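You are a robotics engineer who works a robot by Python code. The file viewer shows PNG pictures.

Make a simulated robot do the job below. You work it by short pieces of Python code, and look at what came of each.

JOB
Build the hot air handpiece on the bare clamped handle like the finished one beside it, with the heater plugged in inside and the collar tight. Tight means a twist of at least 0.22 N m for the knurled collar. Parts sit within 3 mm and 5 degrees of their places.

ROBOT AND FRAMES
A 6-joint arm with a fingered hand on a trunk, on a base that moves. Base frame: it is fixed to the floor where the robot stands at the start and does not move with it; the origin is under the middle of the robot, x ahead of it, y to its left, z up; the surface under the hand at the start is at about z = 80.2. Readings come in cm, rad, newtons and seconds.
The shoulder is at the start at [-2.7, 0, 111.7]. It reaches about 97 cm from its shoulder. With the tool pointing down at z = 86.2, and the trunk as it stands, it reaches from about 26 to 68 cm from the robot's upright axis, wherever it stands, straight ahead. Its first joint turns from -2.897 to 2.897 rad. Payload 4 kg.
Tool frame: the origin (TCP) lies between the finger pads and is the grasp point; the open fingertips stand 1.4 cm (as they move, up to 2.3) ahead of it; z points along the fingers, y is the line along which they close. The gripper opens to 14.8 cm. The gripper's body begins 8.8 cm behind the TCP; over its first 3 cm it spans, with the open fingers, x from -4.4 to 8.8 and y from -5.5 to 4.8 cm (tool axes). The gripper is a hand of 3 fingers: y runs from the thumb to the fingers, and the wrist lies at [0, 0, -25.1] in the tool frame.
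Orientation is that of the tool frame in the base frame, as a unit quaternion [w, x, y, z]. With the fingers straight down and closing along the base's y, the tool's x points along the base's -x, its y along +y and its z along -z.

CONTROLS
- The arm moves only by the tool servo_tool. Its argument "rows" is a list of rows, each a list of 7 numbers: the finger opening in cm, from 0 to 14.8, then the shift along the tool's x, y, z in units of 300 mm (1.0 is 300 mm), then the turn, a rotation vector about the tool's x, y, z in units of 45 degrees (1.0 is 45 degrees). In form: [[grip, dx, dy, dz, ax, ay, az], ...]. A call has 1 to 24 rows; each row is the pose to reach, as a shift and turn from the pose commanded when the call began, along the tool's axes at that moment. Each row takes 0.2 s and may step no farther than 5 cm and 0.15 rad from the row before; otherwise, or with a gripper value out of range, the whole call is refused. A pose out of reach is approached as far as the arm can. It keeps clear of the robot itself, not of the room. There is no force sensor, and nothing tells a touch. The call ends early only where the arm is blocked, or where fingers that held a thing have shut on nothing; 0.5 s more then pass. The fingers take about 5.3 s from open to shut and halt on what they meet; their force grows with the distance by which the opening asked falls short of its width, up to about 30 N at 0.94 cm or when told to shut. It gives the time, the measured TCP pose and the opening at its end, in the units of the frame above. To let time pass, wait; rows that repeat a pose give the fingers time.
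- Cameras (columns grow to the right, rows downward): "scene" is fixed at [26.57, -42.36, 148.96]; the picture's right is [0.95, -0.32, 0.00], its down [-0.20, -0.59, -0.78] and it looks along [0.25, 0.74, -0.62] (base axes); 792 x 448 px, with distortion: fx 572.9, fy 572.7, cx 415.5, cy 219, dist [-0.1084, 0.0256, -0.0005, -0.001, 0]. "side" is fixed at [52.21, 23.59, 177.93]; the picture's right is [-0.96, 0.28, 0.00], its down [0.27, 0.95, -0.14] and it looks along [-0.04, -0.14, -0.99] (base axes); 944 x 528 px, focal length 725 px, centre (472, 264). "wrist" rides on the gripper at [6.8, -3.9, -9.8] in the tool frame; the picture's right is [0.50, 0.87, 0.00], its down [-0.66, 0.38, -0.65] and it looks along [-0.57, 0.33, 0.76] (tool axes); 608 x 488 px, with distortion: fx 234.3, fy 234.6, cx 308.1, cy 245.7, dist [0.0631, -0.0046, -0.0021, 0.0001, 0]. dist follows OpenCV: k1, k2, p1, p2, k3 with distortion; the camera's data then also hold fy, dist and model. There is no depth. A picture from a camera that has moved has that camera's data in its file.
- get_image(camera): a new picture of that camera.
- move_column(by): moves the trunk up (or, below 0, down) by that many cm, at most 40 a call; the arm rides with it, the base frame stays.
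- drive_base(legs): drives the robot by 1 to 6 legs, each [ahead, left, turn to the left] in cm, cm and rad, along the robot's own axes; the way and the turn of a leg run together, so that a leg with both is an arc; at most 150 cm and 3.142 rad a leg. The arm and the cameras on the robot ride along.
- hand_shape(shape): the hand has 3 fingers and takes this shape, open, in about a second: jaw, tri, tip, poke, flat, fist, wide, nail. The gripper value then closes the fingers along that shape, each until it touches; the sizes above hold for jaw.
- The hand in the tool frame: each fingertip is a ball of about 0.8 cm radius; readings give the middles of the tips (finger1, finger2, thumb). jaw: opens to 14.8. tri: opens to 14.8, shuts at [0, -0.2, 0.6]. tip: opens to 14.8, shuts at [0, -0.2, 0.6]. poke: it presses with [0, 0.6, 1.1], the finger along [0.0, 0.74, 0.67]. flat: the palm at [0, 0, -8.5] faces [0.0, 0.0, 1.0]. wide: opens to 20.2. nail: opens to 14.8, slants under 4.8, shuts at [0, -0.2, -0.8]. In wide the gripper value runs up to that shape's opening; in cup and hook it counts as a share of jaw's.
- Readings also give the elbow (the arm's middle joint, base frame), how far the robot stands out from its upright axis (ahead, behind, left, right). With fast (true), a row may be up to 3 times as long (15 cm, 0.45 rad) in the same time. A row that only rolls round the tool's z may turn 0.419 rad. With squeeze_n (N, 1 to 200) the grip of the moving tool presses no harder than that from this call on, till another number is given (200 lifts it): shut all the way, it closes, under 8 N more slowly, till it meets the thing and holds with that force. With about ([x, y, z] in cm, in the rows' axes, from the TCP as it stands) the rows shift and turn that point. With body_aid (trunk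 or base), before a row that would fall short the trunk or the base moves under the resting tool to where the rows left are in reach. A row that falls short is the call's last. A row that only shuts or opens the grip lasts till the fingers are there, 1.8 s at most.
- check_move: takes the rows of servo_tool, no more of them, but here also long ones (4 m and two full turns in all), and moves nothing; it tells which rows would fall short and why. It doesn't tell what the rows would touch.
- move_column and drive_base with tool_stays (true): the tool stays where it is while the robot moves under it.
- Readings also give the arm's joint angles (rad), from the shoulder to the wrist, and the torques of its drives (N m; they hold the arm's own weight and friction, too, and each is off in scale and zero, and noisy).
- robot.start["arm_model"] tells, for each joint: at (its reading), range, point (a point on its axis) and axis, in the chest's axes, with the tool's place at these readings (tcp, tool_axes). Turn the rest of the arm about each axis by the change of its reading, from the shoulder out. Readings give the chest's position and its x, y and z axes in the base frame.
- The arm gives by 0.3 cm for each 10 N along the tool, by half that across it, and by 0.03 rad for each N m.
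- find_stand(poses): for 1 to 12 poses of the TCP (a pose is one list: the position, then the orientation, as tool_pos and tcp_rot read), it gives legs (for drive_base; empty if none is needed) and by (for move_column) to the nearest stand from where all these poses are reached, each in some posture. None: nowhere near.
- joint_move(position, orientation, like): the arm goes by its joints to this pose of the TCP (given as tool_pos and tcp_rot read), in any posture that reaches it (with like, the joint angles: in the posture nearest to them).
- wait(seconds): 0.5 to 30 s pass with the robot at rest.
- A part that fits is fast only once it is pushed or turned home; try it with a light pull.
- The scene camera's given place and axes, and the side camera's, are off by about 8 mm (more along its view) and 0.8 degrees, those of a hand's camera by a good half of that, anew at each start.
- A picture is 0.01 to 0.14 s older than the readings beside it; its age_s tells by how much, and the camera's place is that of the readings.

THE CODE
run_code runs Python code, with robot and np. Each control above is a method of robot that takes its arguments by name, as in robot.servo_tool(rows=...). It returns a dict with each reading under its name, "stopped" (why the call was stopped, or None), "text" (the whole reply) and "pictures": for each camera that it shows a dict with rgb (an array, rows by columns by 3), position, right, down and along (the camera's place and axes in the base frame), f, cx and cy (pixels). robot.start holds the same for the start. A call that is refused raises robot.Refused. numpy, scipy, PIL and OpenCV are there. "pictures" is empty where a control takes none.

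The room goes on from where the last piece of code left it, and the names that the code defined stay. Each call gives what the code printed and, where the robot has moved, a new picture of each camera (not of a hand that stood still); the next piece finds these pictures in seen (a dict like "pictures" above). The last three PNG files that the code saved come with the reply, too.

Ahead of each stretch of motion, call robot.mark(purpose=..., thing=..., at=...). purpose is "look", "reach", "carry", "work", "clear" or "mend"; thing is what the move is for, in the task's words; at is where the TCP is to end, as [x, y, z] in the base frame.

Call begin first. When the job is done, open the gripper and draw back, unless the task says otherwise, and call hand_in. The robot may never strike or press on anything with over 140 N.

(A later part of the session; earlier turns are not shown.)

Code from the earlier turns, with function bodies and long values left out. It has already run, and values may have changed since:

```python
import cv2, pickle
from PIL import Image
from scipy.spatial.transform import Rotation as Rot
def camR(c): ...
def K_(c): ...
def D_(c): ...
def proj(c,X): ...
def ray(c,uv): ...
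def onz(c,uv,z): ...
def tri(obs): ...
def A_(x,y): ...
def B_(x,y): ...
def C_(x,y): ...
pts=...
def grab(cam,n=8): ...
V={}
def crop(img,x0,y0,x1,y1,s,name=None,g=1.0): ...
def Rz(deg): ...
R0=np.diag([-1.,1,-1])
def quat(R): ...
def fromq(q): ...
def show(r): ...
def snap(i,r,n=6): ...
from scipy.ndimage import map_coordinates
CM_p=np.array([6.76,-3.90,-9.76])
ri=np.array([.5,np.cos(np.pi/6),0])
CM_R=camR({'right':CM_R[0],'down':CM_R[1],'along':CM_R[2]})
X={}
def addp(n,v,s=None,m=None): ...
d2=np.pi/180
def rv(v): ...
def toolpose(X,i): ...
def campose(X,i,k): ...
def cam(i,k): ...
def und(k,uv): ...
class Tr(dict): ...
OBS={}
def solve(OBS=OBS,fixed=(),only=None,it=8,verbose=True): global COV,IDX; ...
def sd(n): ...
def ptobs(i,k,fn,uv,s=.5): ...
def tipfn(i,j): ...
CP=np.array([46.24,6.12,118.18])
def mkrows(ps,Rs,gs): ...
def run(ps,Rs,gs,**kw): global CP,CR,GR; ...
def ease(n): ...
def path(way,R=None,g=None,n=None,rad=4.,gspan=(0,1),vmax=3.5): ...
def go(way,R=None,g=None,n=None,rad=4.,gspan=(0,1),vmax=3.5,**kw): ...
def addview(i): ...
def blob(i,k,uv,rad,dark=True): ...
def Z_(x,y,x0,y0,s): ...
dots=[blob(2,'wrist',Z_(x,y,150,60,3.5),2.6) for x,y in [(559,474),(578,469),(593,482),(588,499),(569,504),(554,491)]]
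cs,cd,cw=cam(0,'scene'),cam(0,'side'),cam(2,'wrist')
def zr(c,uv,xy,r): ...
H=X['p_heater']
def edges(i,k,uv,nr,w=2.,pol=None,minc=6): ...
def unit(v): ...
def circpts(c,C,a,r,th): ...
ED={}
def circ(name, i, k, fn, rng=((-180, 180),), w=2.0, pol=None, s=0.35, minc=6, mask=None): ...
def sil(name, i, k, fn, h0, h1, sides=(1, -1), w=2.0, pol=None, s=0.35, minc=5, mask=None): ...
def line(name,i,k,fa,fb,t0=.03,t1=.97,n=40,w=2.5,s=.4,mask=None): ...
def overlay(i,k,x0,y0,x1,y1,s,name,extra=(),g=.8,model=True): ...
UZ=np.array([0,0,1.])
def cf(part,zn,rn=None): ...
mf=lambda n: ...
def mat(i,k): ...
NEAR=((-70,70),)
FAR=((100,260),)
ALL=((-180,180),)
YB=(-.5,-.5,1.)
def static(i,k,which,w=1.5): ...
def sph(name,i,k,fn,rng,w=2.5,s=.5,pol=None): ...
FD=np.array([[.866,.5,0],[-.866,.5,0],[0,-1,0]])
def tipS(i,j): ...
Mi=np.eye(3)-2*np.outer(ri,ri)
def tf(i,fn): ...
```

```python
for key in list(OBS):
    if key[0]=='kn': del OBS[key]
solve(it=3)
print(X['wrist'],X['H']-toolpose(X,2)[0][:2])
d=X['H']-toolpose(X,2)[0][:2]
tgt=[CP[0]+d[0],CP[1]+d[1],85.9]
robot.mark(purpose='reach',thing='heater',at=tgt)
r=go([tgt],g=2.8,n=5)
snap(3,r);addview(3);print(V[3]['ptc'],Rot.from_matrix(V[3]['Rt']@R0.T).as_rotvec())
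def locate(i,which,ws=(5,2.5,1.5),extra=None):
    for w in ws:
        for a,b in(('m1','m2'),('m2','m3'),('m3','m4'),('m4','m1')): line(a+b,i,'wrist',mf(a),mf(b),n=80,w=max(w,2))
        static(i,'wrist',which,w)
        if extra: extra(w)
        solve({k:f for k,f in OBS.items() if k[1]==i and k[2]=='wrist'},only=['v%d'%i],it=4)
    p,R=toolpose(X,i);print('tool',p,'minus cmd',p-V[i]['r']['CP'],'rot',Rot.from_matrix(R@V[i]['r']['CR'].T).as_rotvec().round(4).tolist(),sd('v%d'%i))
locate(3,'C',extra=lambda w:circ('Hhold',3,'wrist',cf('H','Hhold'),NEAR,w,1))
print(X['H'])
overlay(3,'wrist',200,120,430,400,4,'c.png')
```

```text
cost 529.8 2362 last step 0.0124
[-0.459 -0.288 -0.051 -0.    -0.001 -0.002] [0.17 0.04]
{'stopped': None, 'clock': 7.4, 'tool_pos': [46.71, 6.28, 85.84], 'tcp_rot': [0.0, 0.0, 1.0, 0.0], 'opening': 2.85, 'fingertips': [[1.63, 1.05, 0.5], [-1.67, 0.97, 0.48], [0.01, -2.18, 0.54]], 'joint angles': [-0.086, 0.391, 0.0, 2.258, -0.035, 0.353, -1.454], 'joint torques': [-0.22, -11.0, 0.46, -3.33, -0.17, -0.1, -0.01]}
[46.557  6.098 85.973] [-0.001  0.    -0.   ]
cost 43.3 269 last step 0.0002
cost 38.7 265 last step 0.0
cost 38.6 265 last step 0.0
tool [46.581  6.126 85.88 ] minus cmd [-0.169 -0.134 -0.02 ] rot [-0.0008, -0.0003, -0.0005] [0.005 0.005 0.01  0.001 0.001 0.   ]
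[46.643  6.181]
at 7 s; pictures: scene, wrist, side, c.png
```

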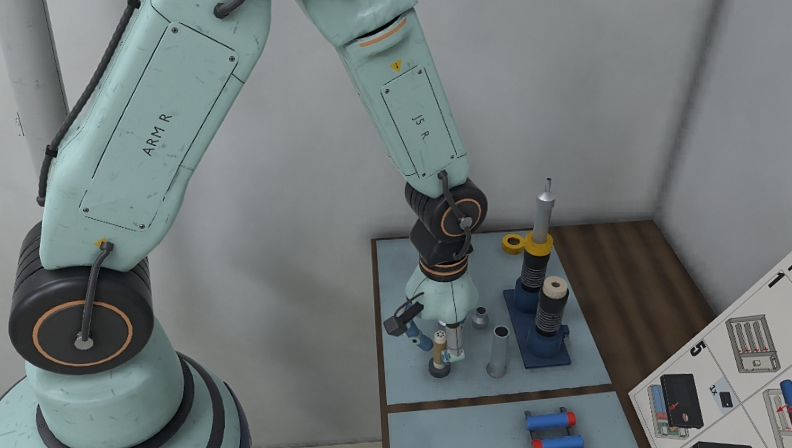

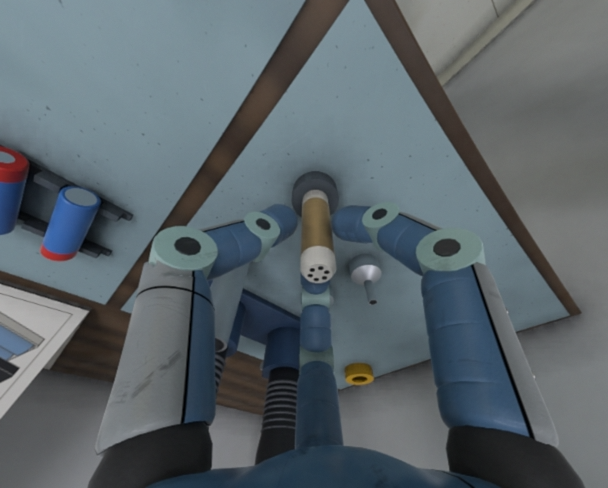

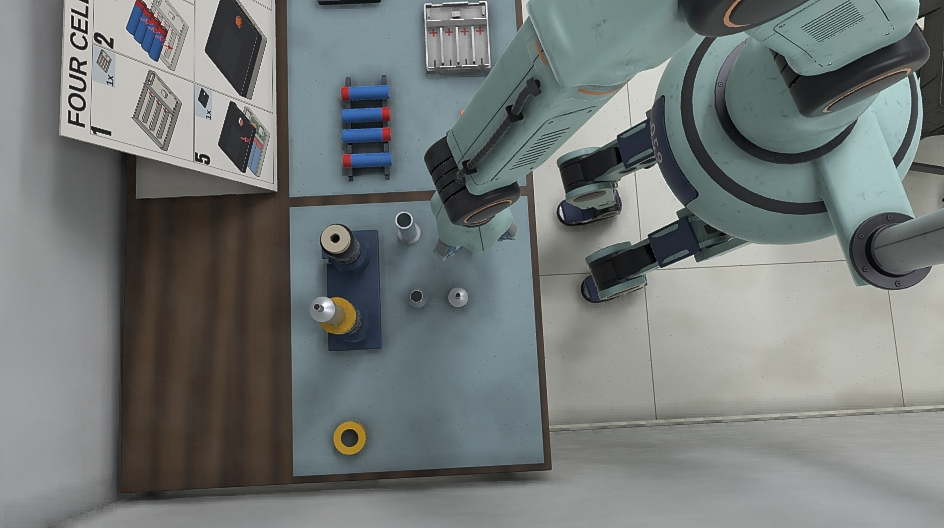

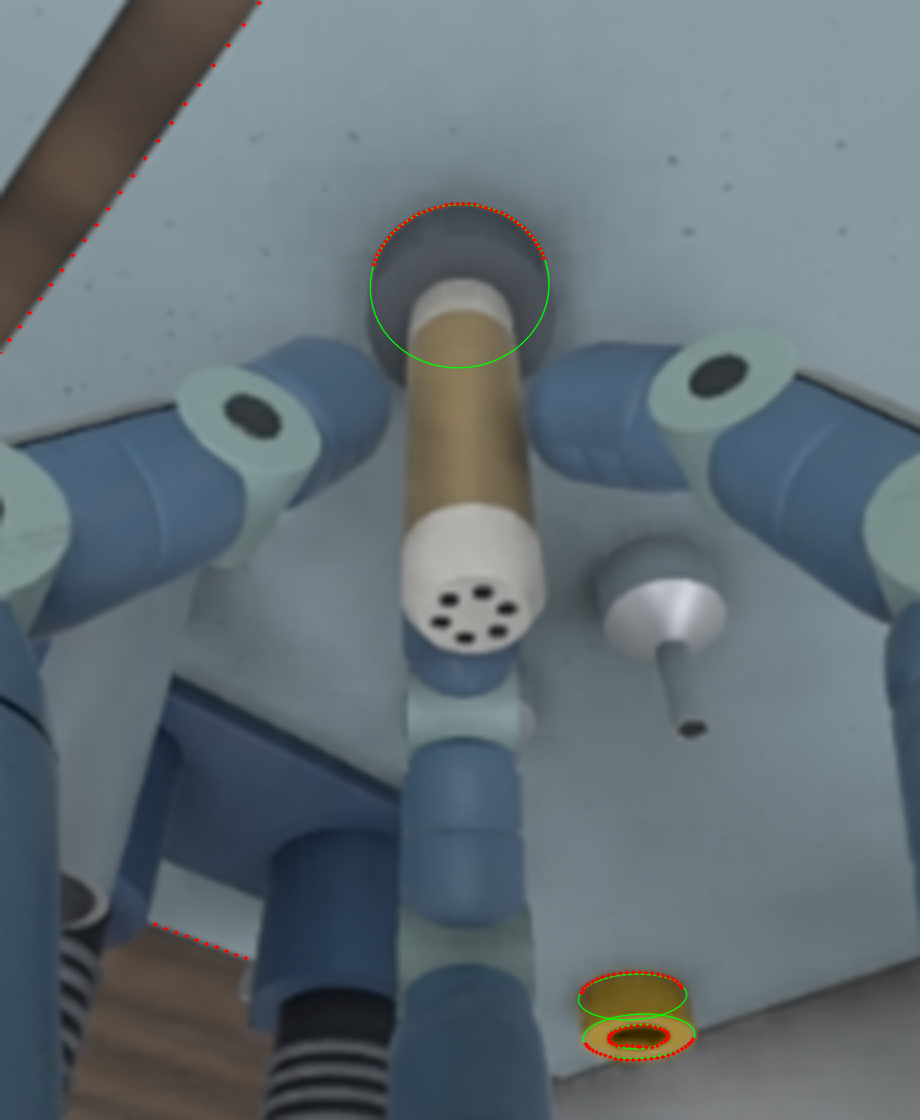

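```python
dots3=[blob(3,'wrist',Z_(x,y,200,120,4),3.6) for x,y in [(449,599),(483,592),(507,609),(497,631),(465,638),(440,622)]]
OBS['pt',3,'wrist','heater']=ptobs(3,'wrist',lambda X:np.r_[X['H'],X['Htop']],np.mean(dots3,0)-[0,.1],.15)
addp('Hr',[.88],.2)
def tipI(i,j):
    t=V[i]['r']['fingertips'][j];n='f%d_%d'%(i,j)
    if n not in X: addp(n,[np.hypot(t[0],t[1]),t[2]],np.array([.15,.04]))
    def fn(X):
        p,R=toolpose(X,i);a=X[n];return p+R@(FD[j]*a[0]+UZ*a[1]),X['tipr'][0]
    return fn
for it in range(2):
    for n,fn,pol in[('Hb1',cf('H','Hb1'),-1),('Hb0',cf('H','Hb0','Hb1'),1)]: circ(n,3,'wrist',fn,NEAR,2,pol)
    for i in(2,3):
        circ('Hbot',i,'wrist',cf('H','Hbot','Hr'),NEAR,2,-1);sil('Hw',i,'wrist',cf('H','Hb1','Hr'),.1,.5,pol=-1)
    sil('H',3,'wrist',cf('H','Hb1'),-3.8,-.2,pol=YB);static(3,'wrist','N')
    solve(it=3)
for it in range(3):
    sph('t0',3,'wrist',tipI(3,0),(120,260),4);sph('t2',3,'wrist',tipI(3,2),(-100,40),4)
    solve(only=['f3_0','f3_2'],it=3)
for n in('f3_0','f3_2','H','Hr','Hb1','Hb0','Hbot','Htop','N','Ncone','Ntip','wrist'):print(n,X[n])
p,R=toolpose(X,3);print(p,R.T@(np.r_[X['H'],85.4]-p))
```

```text
cost 603.5 2837 last step 0.0019
cost 603.7 2836 last step 0.0003
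cost 24.9 47 last step 0.042
cost 15.6 40 last step 0.0013
cost 16.5 41 last step 0.0
f3_0 [1.783 0.502]
f3_2 [2.111 0.524]
H [46.657  6.199]
Hr [0.855]
Hb1 [87.044  0.855]
Hb0 [82.439  0.83 ]
Hbot [81.426  0.83 ]
Htop [88.049]
N [50.642 13.77 ]
Ncone [81.611  1.295]
Ntip [84.433  0.257]
wrist [-0.457 -0.295 -0.045  0.    -0.001 -0.003]
[46.593  6.14  85.885] [-0.063  0.059  0.485]
at 7 s; pictures: none, as the robot has not moved
```

```python
tgt=CP+[.03,.05,0]
robot.mark(purpose='reach',thing='heater',at=list(tgt))
r=run([tgt,tgt],[R0,R0],[2.4,0],squeeze_n=20)
snap(4,r);addview(4)
locate(4,'CN',extra=lambda w:circ('Hhold',4,'wrist',cf('H','Hhold'),NEAR,w,1))
overlay(4,'wrist',200,120,430,400,4,'c.png',extra=[(np.r_[X['H'],z],UZ,.855) for z in(81.43,82.44,87.04)])
crop(V[4]['scene']['img'],375,275,495,395,8,'a.png',.7);
```

```text
{'stopped': None, 'clock': 9.0, 'tool_pos': [46.75, 6.41, 85.91], 'tcp_rot': [0.0, 0.0, 1.0, 0.0], 'opening': 1.45, 'fingertips': [[1.22, 0.6, 0.51], [-1.07, 0.6, 0.46], [0.0, -1.4, 0.46]], 'joint angles': [-0.087, 0.391, 0.0, 2.258, -0.035, 0.353, -1.45], 'joint torques': [-0.14, -10.7, 0.54, -3.75, -0.09, -0.01, -0.05]}
cost 30.3 347 last step 0.0
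cost 30.0 347 last step 0.0
cost 30.0 347 last step 0.0
tool [46.627  6.237 85.888] minus cmd [-0.154 -0.073 -0.012] rot [-0.0005, -0.0004, -0.0005] [0.004 0.004 0.007 0.001 0.    0.   ]
at 9 s; pictures: scene, wrist, side, c.png, a.png
```

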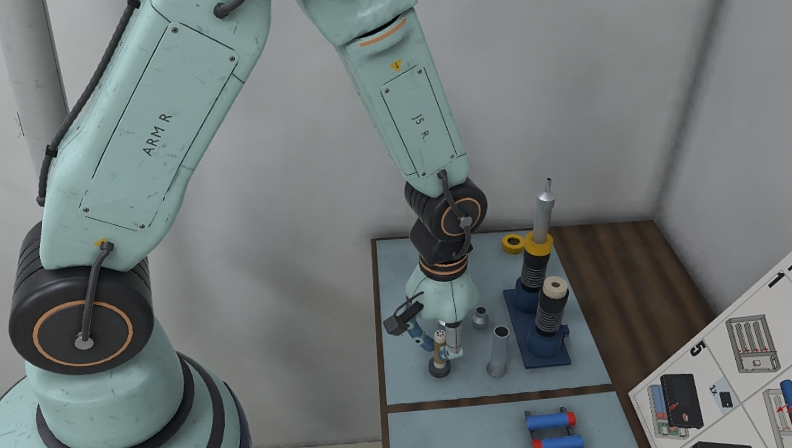

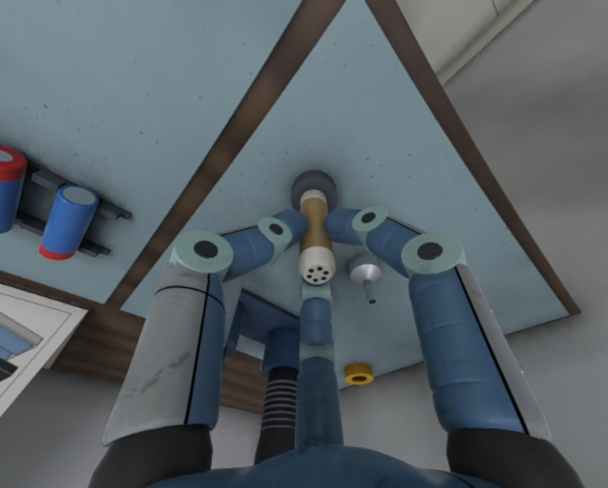

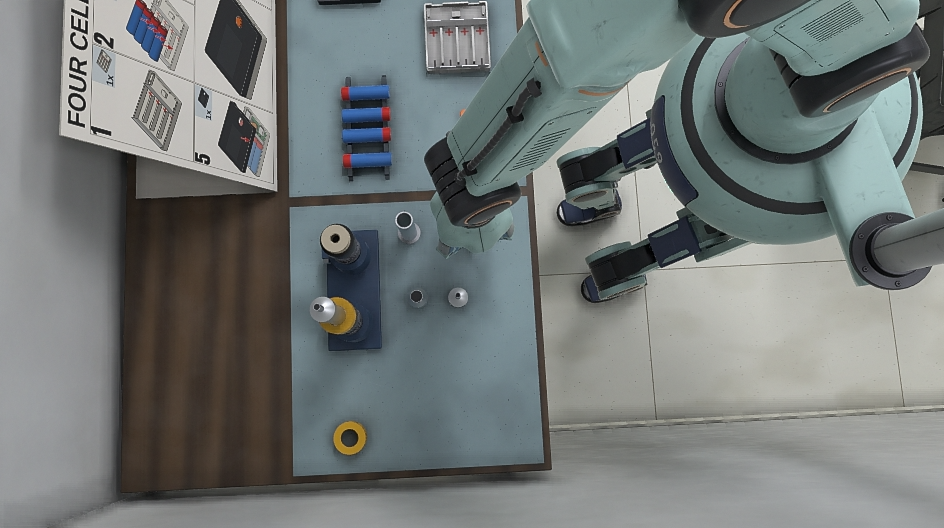

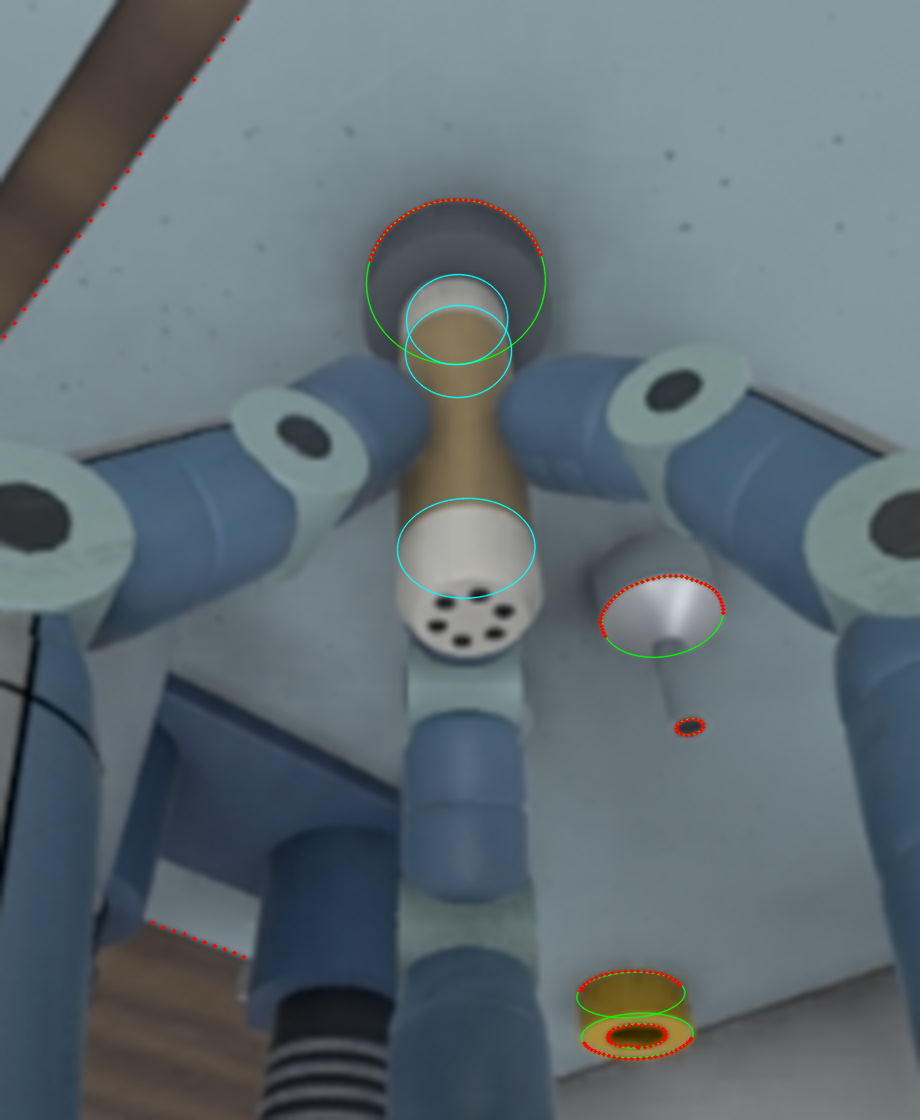

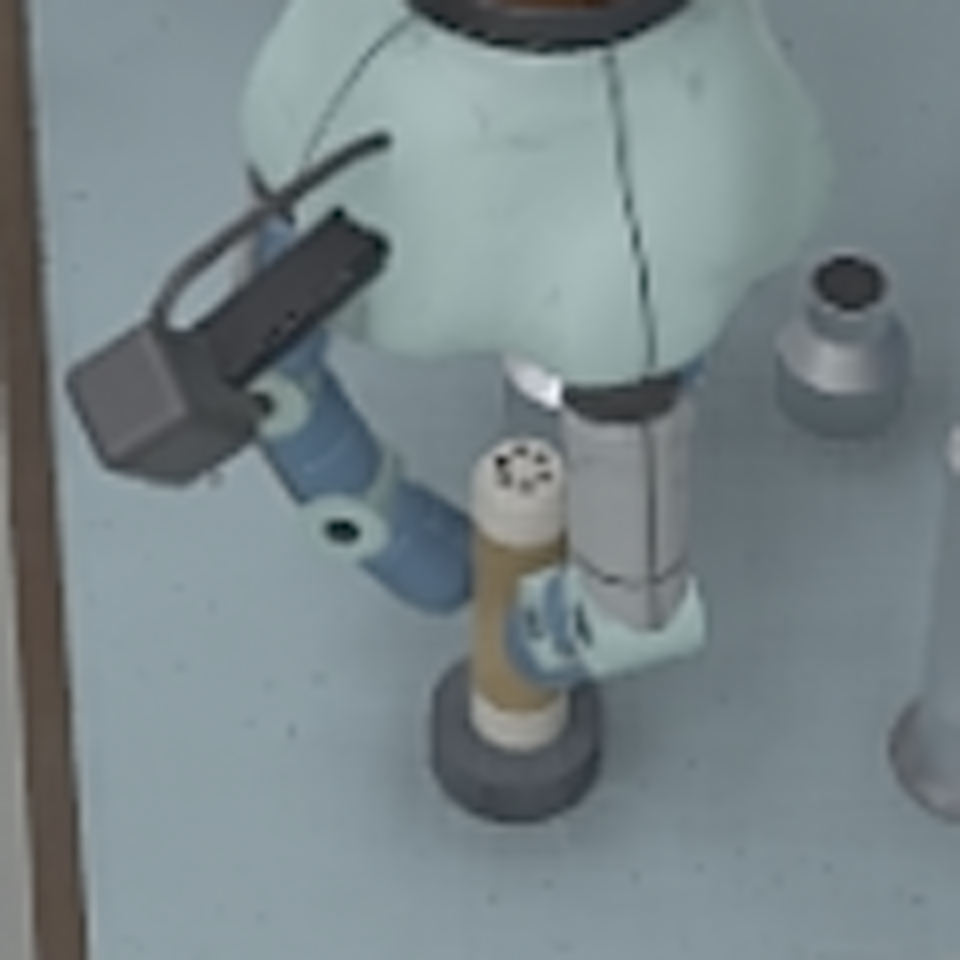

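```python
S_=X['S'];OFF=np.array([.15,.09])
tgt=np.r_[S_+OFF,100.3]
robot.mark(purpose='carry',thing='heater',at=list(tgt))
r=go([[CP[0],CP[1],102.0],np.r_[S_+OFF,102.0],tgt],n=15,rad=7)
snap(5,r);addview(5)
crop(V[5]['wrist']['img'],230,130,400,310,6,'c.png',.8)
crop(V[5]['scene']['img'],500,200,600,320,9,'a.png',.7)
crop(V[5]['side']['img'],280,170,400,290,8,'b.png',.7);
```

```text
{'stopped': None, 'clock': 12.3, 'tool_pos': [62.85, 4.52, 100.39], 'tcp_rot': [0.0, 0.0, 1.0, 0.0], 'opening': 1.43, 'fingertips': [[1.22, 0.6, 0.51], [-1.07, 0.6, 0.46], [0.0, -1.4, 0.46]], 'joint angles': [-0.028, 0.412, 0.0, 1.611, -0.005, 0.979, -1.541], 'joint torques': [-0.38, -13.52, 0.45, -7.35, -0.16, -0.07, -0.01]}
at 12 s; pictures: scene, wrist, side, c.png, a.png, b.png
```

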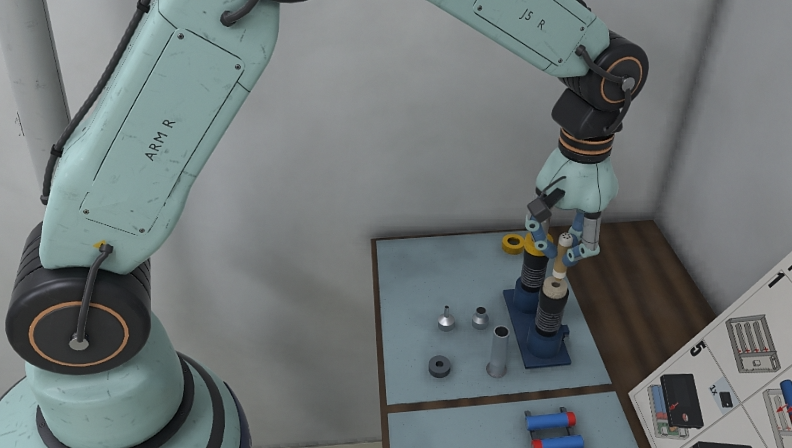

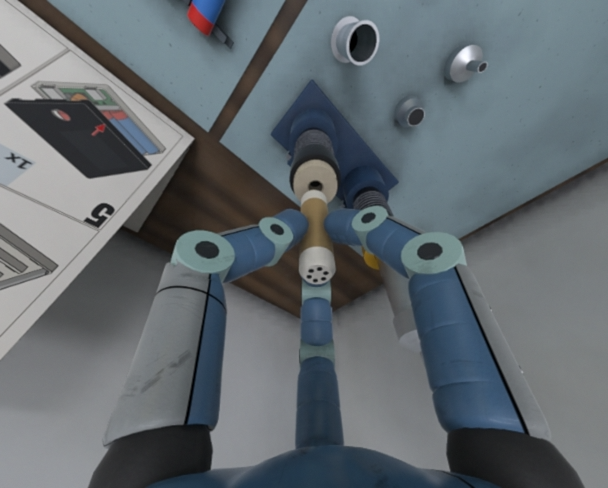

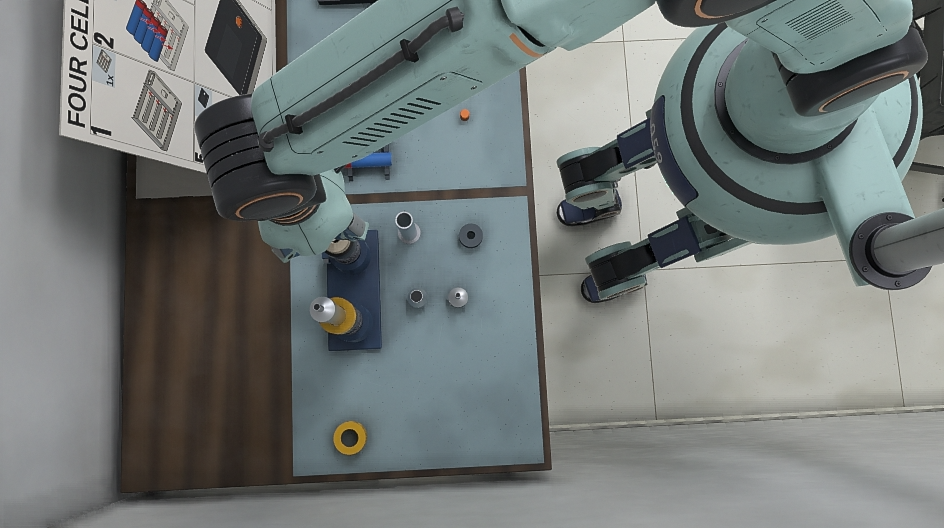

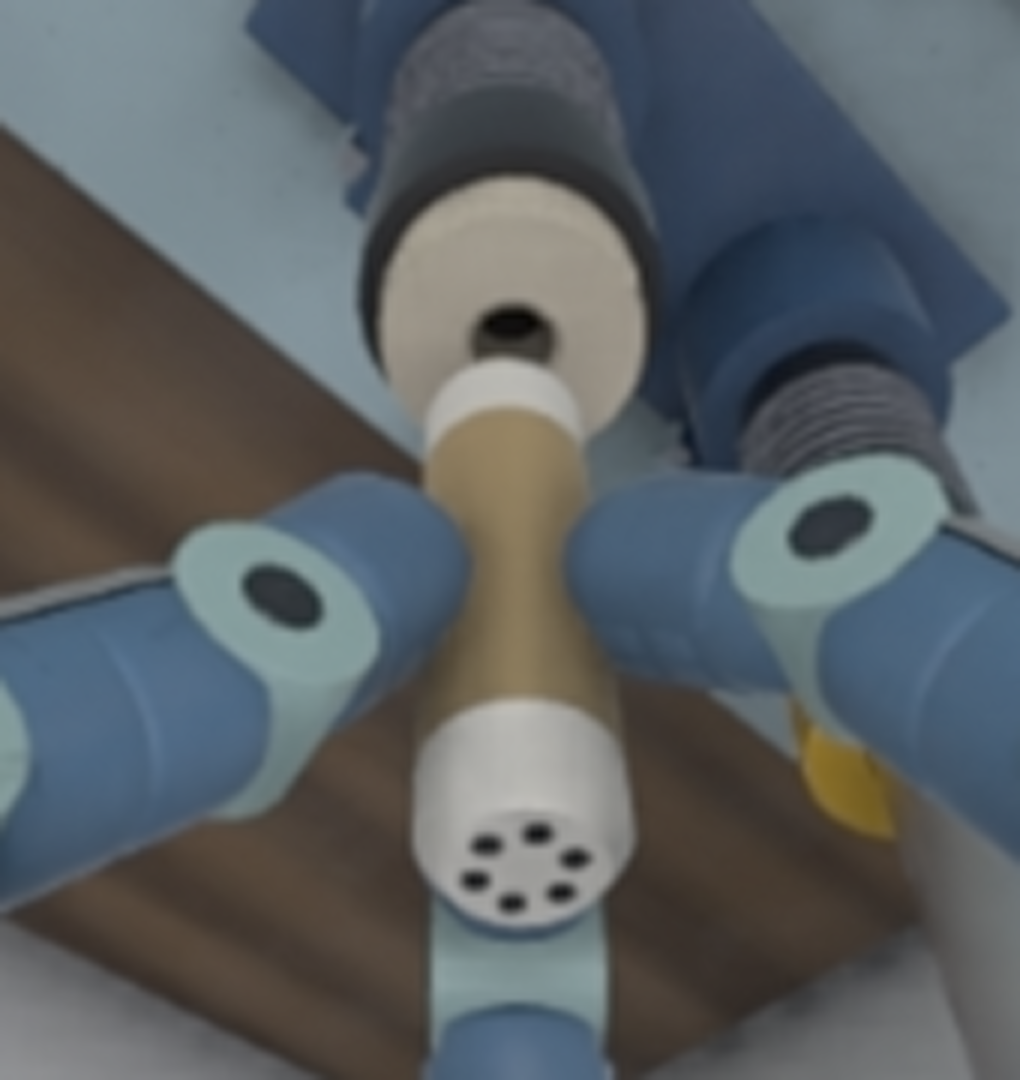

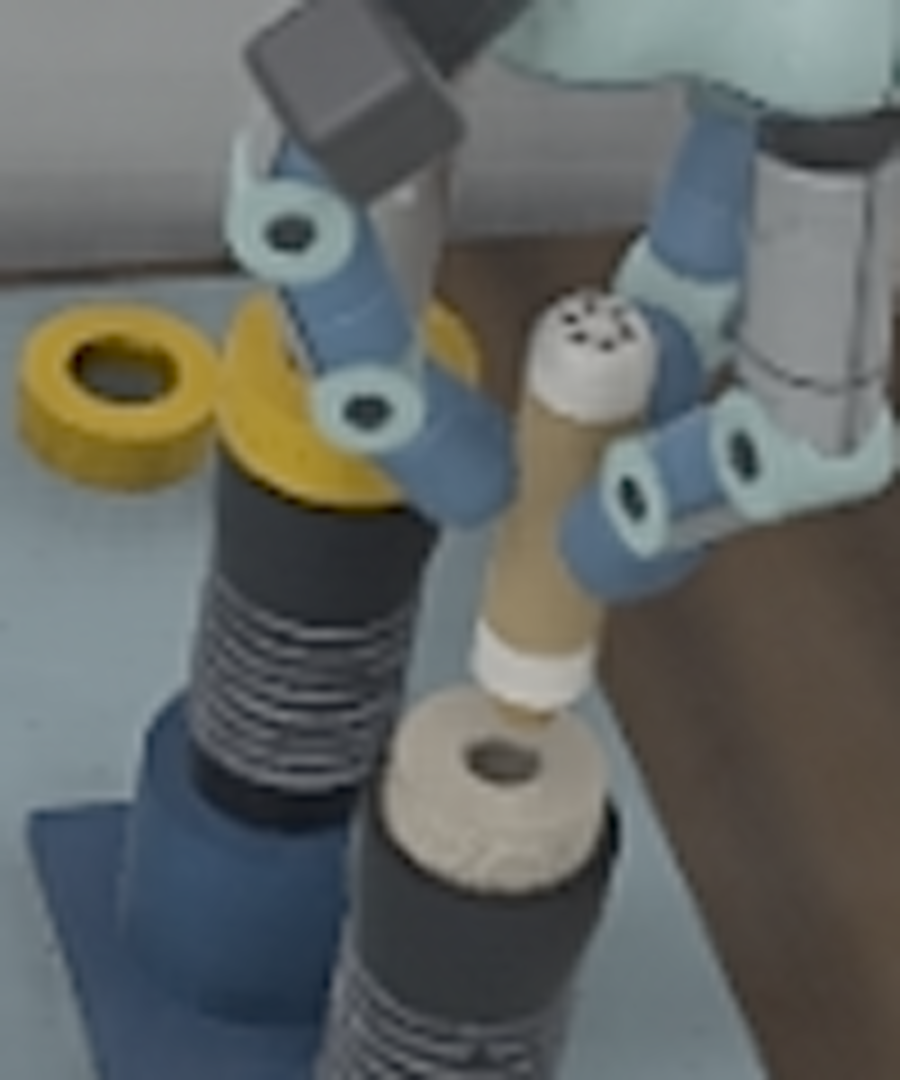

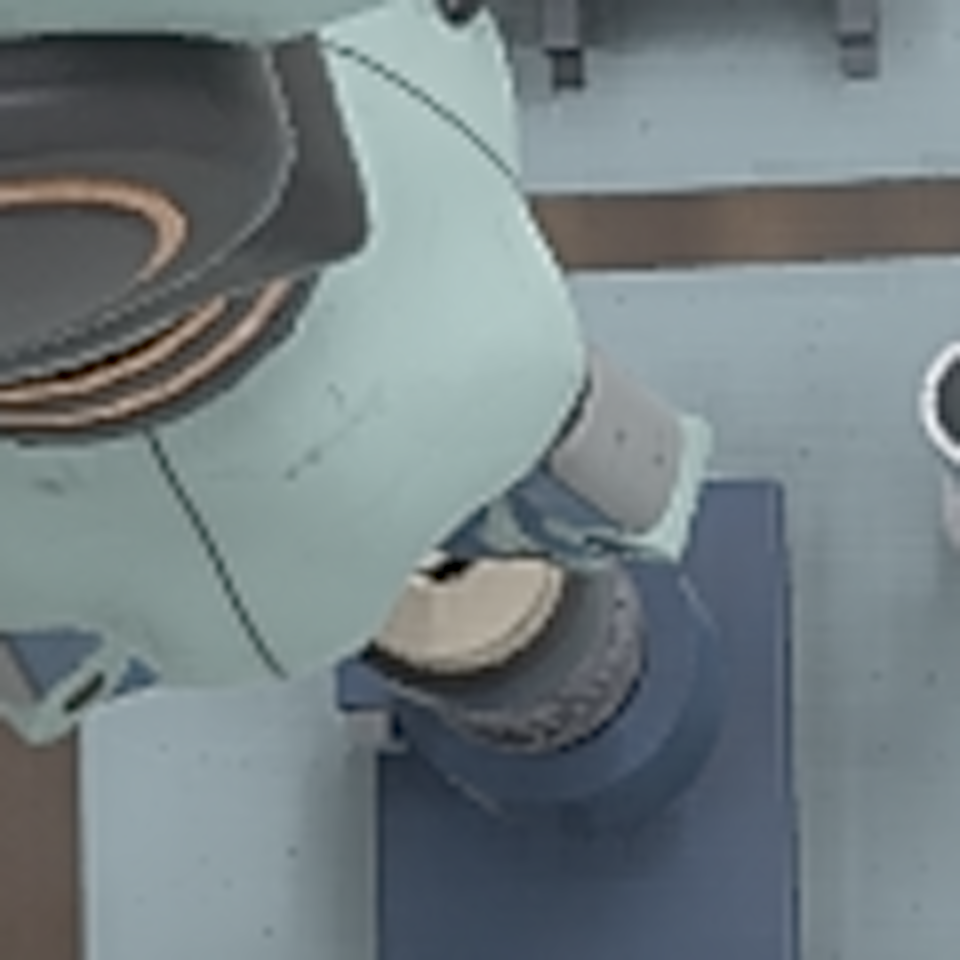

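```python
def sock(i,w,rng=((95,130),(230,265)),hole=((-110,110),)):
    circ('Stop',i,'wrist',cf('S','Stop'),rng,w,-1)
    if hole: circ('Shole',i,'wrist',cf('S','Stop','Shole'),hole,w,1)
locate(5,'TNW',extra=lambda w:sock(5,w))
def axis(h): return unit([h[3],h[4],1])
def hf(n,zn,z0,rn):
    def fn(X):
        h=X[n];a=axis(h);return h[:3]+a*(X[zn][0]-X[z0][0]),a,X[rn][-1]
    return fn
def heater_obs(i,n,w,dots=None,scene=True,wrist=True):
    ks=(['wrist'] if wrist else [])+(['scene'] if scene else [])
    for k in ks:
        circ('Hb1',i,k,hf(n,'Hb1','Hbot','Hb1'),NEAR,w,-1);circ('Hb0',i,k,hf(n,'Hb0','Hbot','Hb1'),NEAR,w,1)
        circ('Hbot',i,k,hf(n,'Hbot','Hbot','Hr'),NEAR,w,(0,0,-1))
    if wrist: sil('Hw',i,'wrist',hf(n,'Hb1','Hbot','Hr'),.1,.5,pol=-1,w=w)
    if dots is not None: OBS['pt',i,'wrist','heater']=ptobs(i,'wrist',lambda X:hf(n,'Htop','Hbot','Hr')(X)[0],np.mean(dots,0)-[0,.1],.15)
dots5=[blob(5,'wrist',Z_(x,y,230,130,6),3.6) for x,y in [(487,845),(537,833),(574,858),(561,892),(512,902),(474,879)]]
p,R=toolpose(X,5);addp('h5',np.r_[p+[.03,-.04,-4.42],0,0],np.array([.5,.5,.2,.05,.05]))
for w in(3,2,1.5):
    heater_obs(5,'h5',w,dots5);solve(only=['h5'],it=3)
print(X['h5'],sd('h5'))
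solve(it=3)
for n in('h5','S','Stop','Shole','T','Tin','Tout','wrist'):print(n,X[n],sd(n))
p,R=toolpose(X,5);print(p,p-CP,Rot.from_matrix(R@R0.T).as_rotvec())
h=X['h5'];a=axis(h);print('pin end',h[:3]-a*1.0-np.r_[X['S'],X['Stop'][0]])
for k,f in OBS.items():
    if k[1]==5: e=f(X)[0];print(k,len(e),e.mean().round(2),e.std().round(2))
overlay(5,'wrist',260,140,370,300,7,'c.png')
overlay(5,'scene',530,225,590,305,14,'a.png',extra=[(h[:3]-a*1.0,a,.42)])
```

```text
cost 136.7 325 last step 0.0025
cost 140.2 326 last step 0.0001
cost 123.4 318 last step 0.0003
tool [ 62.682   4.343 100.345] minus cmd [-0.115 -0.179  0.045] rot [-0.0013, 0.001, -0.0006] [0.008 0.005 0.01  0.    0.001 0.   ]
cost 20.0 128 last step 0.0018
cost 21.7 128 last step 0.0001
cost 21.7 128 last step 0.0
[62.763  4.304 95.97  -0.003  0.005] [0.01  0.009 0.021 0.002 0.001]
cost 737.6 3670 last step 0.0048
h5 [62.778  4.299 96.008 -0.006  0.003] [0.061 0.053 0.067 0.002 0.002]
S [62.69   4.439] [0.061 0.052]
Stop [93.975  1.624] [0.065 0.007]
Shole [0.52] [0.005]
T [54.562  3.371] [0.054 0.047]
Tin [88.64   0.894] [0.066 0.004]
Tout [1.101] [0.004]
wrist [-0.455 -0.305 -0.059  0.    -0.001 -0.002] [0.016 0.022 0.076 0.001 0.001 0.001]
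[ 62.708   4.345 100.358] [-0.088 -0.177  0.058] [-0.001  0.001 -0.001]
pin end [ 0.094 -0.144  1.033]
('l', 5, 'wrist', 'm2m3') 43 -0.01 0.07
('l', 5, 'wrist', 'm3m4') 35 -0.04 0.06
('l', 5, 'wrist', 'm4m1') 37 0.0 0.06
('c', 5, 'wrist', 'Tin') 46 0.12 0.13
('c', 5, 'wrist', 'Tout') 53 -0.23 0.13
('c', 5, 'wrist', 'Ntip') 15 0.01 0.11
('c', 5, 'wrist', 'Ncone') 26 0.05 0.08
('c', 5, 'wrist', 'Wtip') 27 -0.0 0.09
('c', 5, 'wrist', 'Stop') 16 -0.16 0.28
('c', 5, 'wrist', 'Shole') 20 0.06 0.15
('c', 5, 'wrist', 'Hb1') 33 0.01 0.1
('c', 5, 'wrist', 'Hb0') 24 -0.05 0.13
('c', 5, 'wrist', 'Hbot') 24 0.01 0.13
('c', 5, 'scene', 'Hb1') 13 0.15 0.11
('c', 5, 'scene', 'Hb0') 12 -0.05 0.18
('c', 5, 'scene', 'Hbot') 12 -0.04 0.12
('s', 5, 'wrist', 'Hw') 8 0.16 0.08
('pt', 5, 'wrist', 'heater') 2 -0.04 0.02
at 12 s; pictures: c.png, a.png
```

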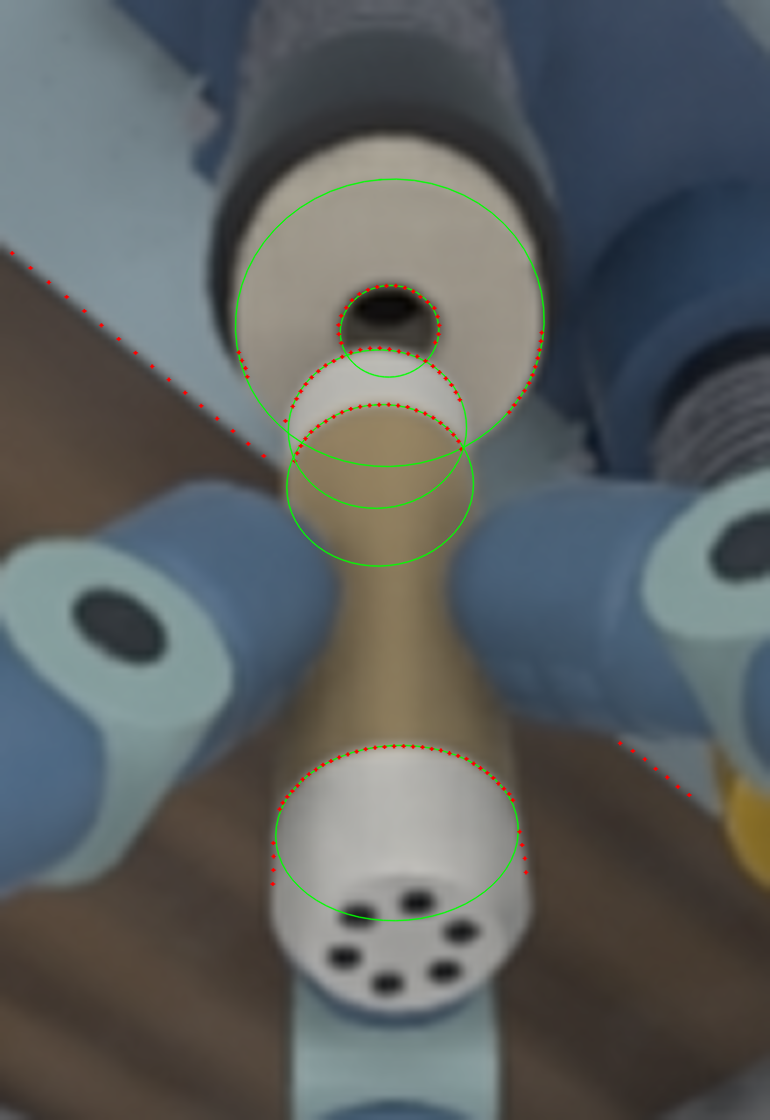

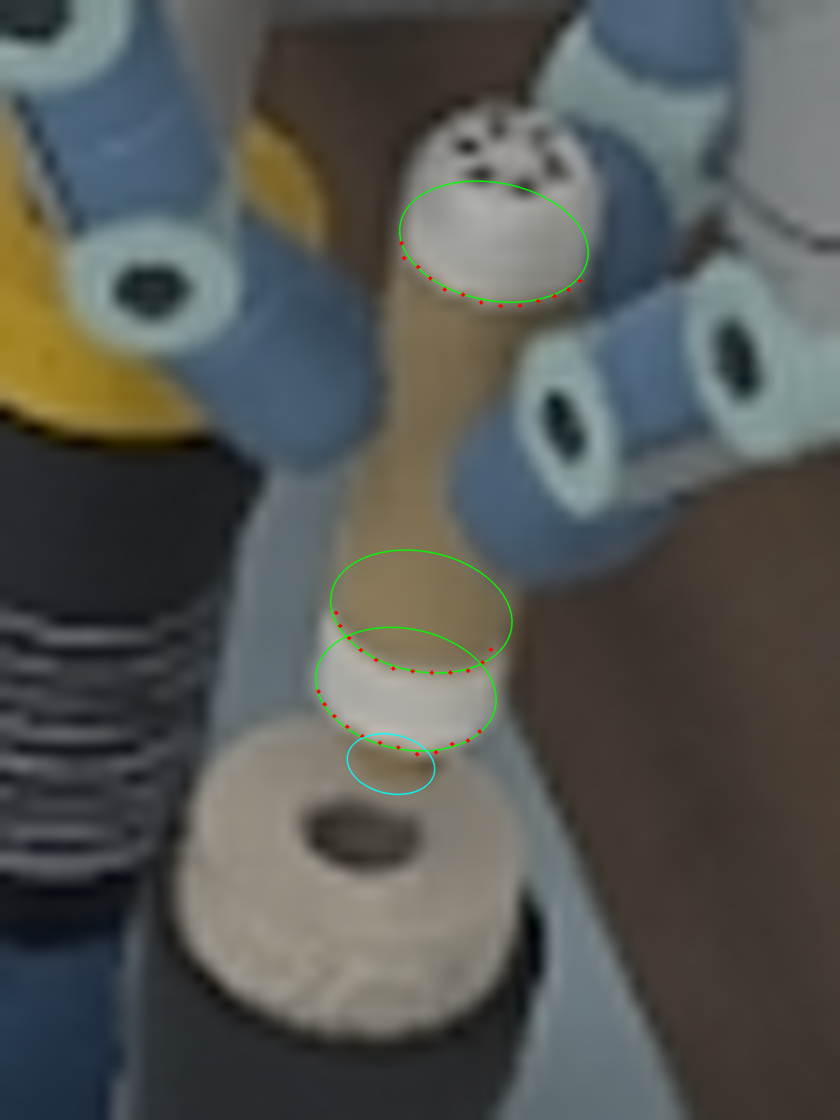

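```python
tgt=CP+[-.09,.14,-.95]
robot.mark(purpose='carry',thing='heater',at=list(tgt))
r=go([tgt],n=2)
def carry_pose(n0,i0,n1,i1):
    p0,R0_=toolpose(X,i0);p1,R1=toolpose(X,i1);h=X[n0];M=R1@R0_.T;a=M@axis(h)
    addp(n1,np.r_[p1+M@(h[:3]-p0),a[:2]/a[2]],np.array([.3,.3,.2,.03,.03]))
snap(6,r);addview(6)
locate(6,'TNW',extra=lambda w:sock(6,w,((95,125),(235,265)),None))
carry_pose('h5',5,'h6',6);print(X['h6'])
for w in(2,1.5):
    heater_obs(6,'h6',w,[blob(6,'wrist',d,3.6) for d in dots5]);solve(only=['h6'],it=3)
h=X['h6'];a=axis(h);print(h,'pin end',h[:3]-a*.9-np.r_[X['S'],X['Stop'][0]])
overlay(6,'wrist',260,140,370,300,6,'c.png')
crop(V[6]['scene']['img'],530,225,590,305,12,'a.png',.8);
```

```text
{'stopped': None, 'clock': 13.2, 'tool_pos': [62.76, 4.59, 99.25], 'tcp_rot': [0.0, 0.0, 1.0, 0.0], 'opening': 1.43, 'fingertips': [[1.22, 0.6, 0.51], [-1.07, 0.6, 0.46], [0.0, -1.4, 0.46]], 'joint angles': [-0.031, 0.424, 0.0, 1.623, -0.005, 0.955, -1.536], 'joint torques': [0.13, -13.7, 0.36, -7.3, -0.12, -0.1, -0.06]}
cost 73.4 313 last step 0.0005
cost 67.2 310 last step 0.0001
cost 61.6 307 last step 0.0001
tool [62.685  4.57  99.308] minus cmd [-0.022 -0.092 -0.042] rot [-0.0007, -0.0003, -0.0005] [0.008 0.005 0.01  0.    0.001 0.   ]
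[62.758  4.523 94.958 -0.006  0.003]
cost 17.7 127 last step 0.0002
cost 17.6 127 last step 0.0
[62.745  4.513 94.985 -0.008  0.003] pin end [0.062 0.071 0.11 ]
at 13 s; pictures: scene, wrist, side, c.png, a.png
```

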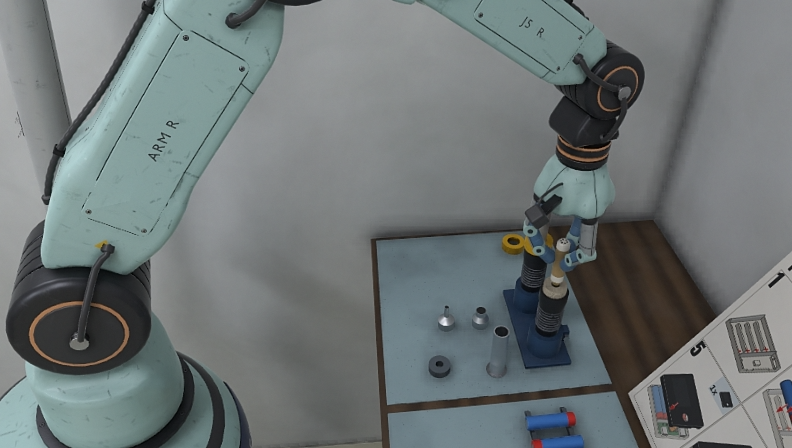

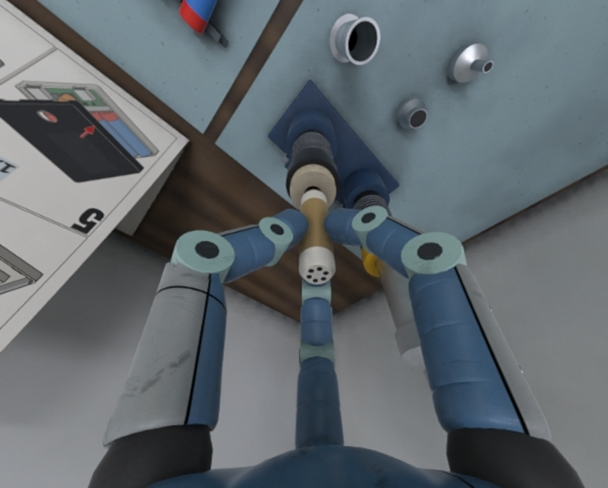

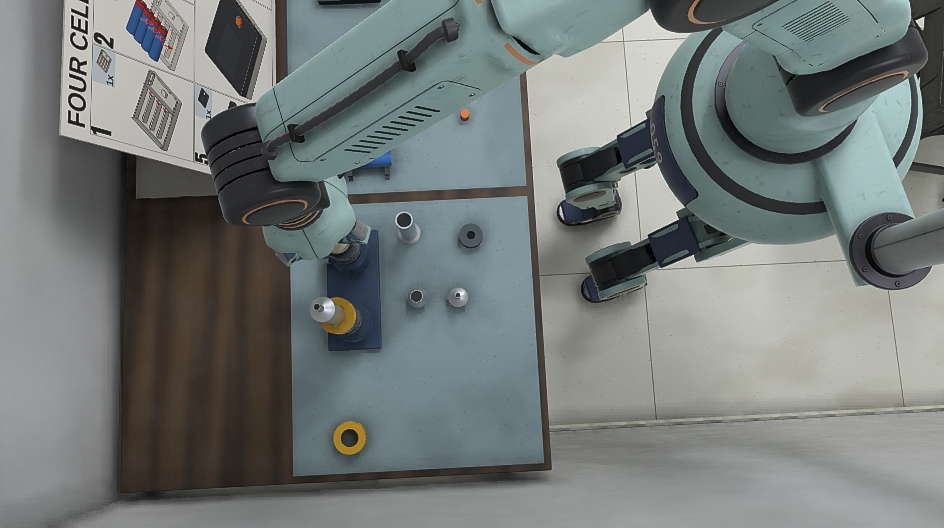

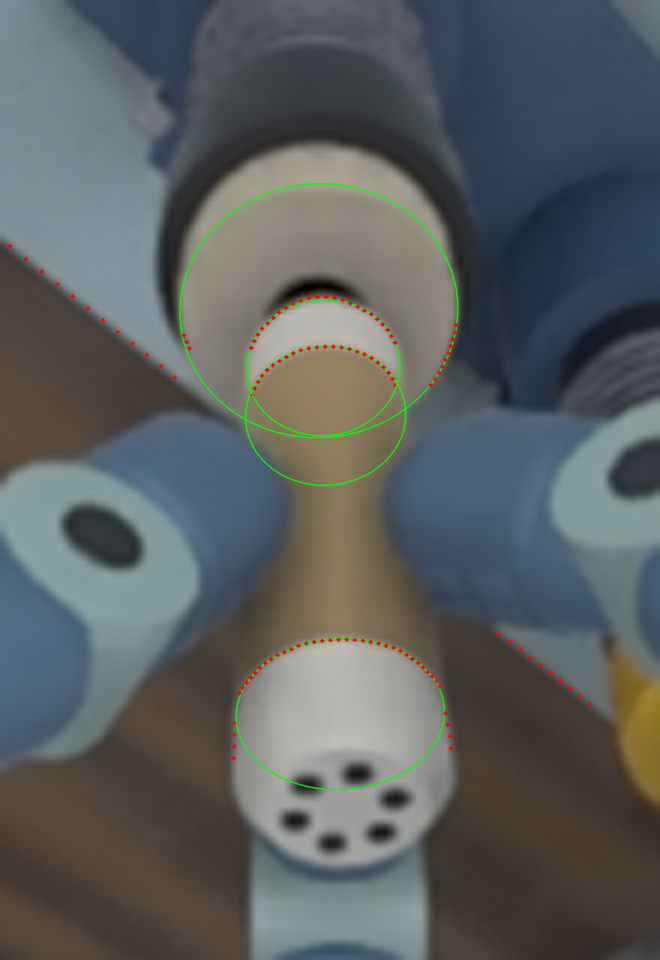

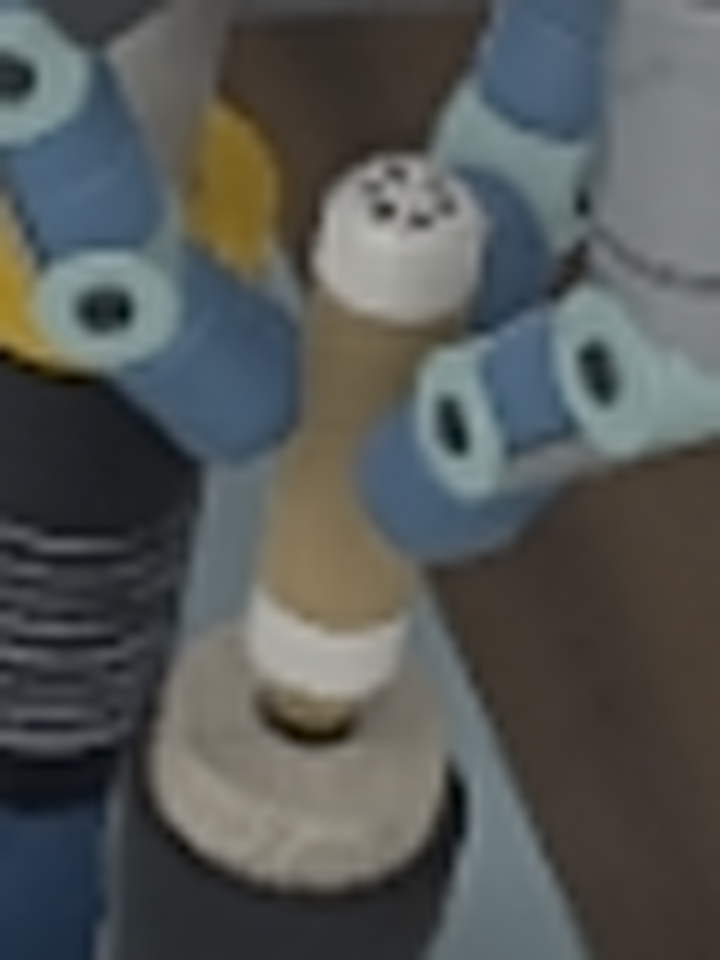

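```python
tgt=CP+[-.04,-.03,-.6]
robot.mark(purpose='work',thing='heater',at=list(tgt))
r=run([CP+[-.04,-.03,-.1],CP+[-.04,-.03,-.35],tgt],[R0]*3,[0]*3)
def hcheck(i,r,prev):
    snap(i,r,4);addview(i)
    locate(i,'TNW',extra=lambda w:sock(i,w,((95,120),(240,265)),None))
    n='h%d'%i;carry_pose('h%d'%prev,prev,n,i);print('pred',X[n])
    for w in(3,2,1.5):
        heater_obs(i,n,w,None);solve(only=[n],it=3,verbose=False)
    h=X[n];print(h,'body bottom - socket top',h[:3]-np.r_[X['S'],X['Stop'][0]],'in hand',toolpose(X,i)[0]-h[:3])
    overlay(i,'wrist',260,140,370,300,5,'c.png')
    crop(V[i]['scene']['img'],530,225,590,305,10,'a.png',.8)
hcheck(7,r,6)
```

```text
{'stopped': None, 'clock': 14.2, 'tool_pos': [62.56, 4.78, 99.01], 'tcp_rot': [0.001, 0.0, 1.0, 0.0], 'opening': 1.46, 'fingertips': [[1.05, 0.79, 0.42], [-1.07, 0.6, 0.46], [0.0, -1.4, 0.46]], 'joint angles': [-0.031, 0.426, 0.0, 1.632, -0.007, 0.941, -1.536], 'joint torques': [-0.55, -11.97, 0.52, -5.4, 0.0, 0.04, 0.0]}
cost 80.9 311 last step 0.0009
cost 74.4 309 last step 0.0
cost 72.5 308 last step 0.0
tool [62.579  4.552 98.963] minus cmd [-0.088 -0.08   0.213] rot [-0.0014, -0.0037, -0.0006] [0.007 0.005 0.01  0.    0.001 0.   ]
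pred [62.655  4.493 94.64  -0.011  0.004]
[62.71   4.459 94.64  -0.015  0.017] body bottom - socket top [0.02  0.02  0.665] in hand [-0.131  0.093  4.323]
at 14 s; pictures: scene, wrist, side, c.png, a.png
```

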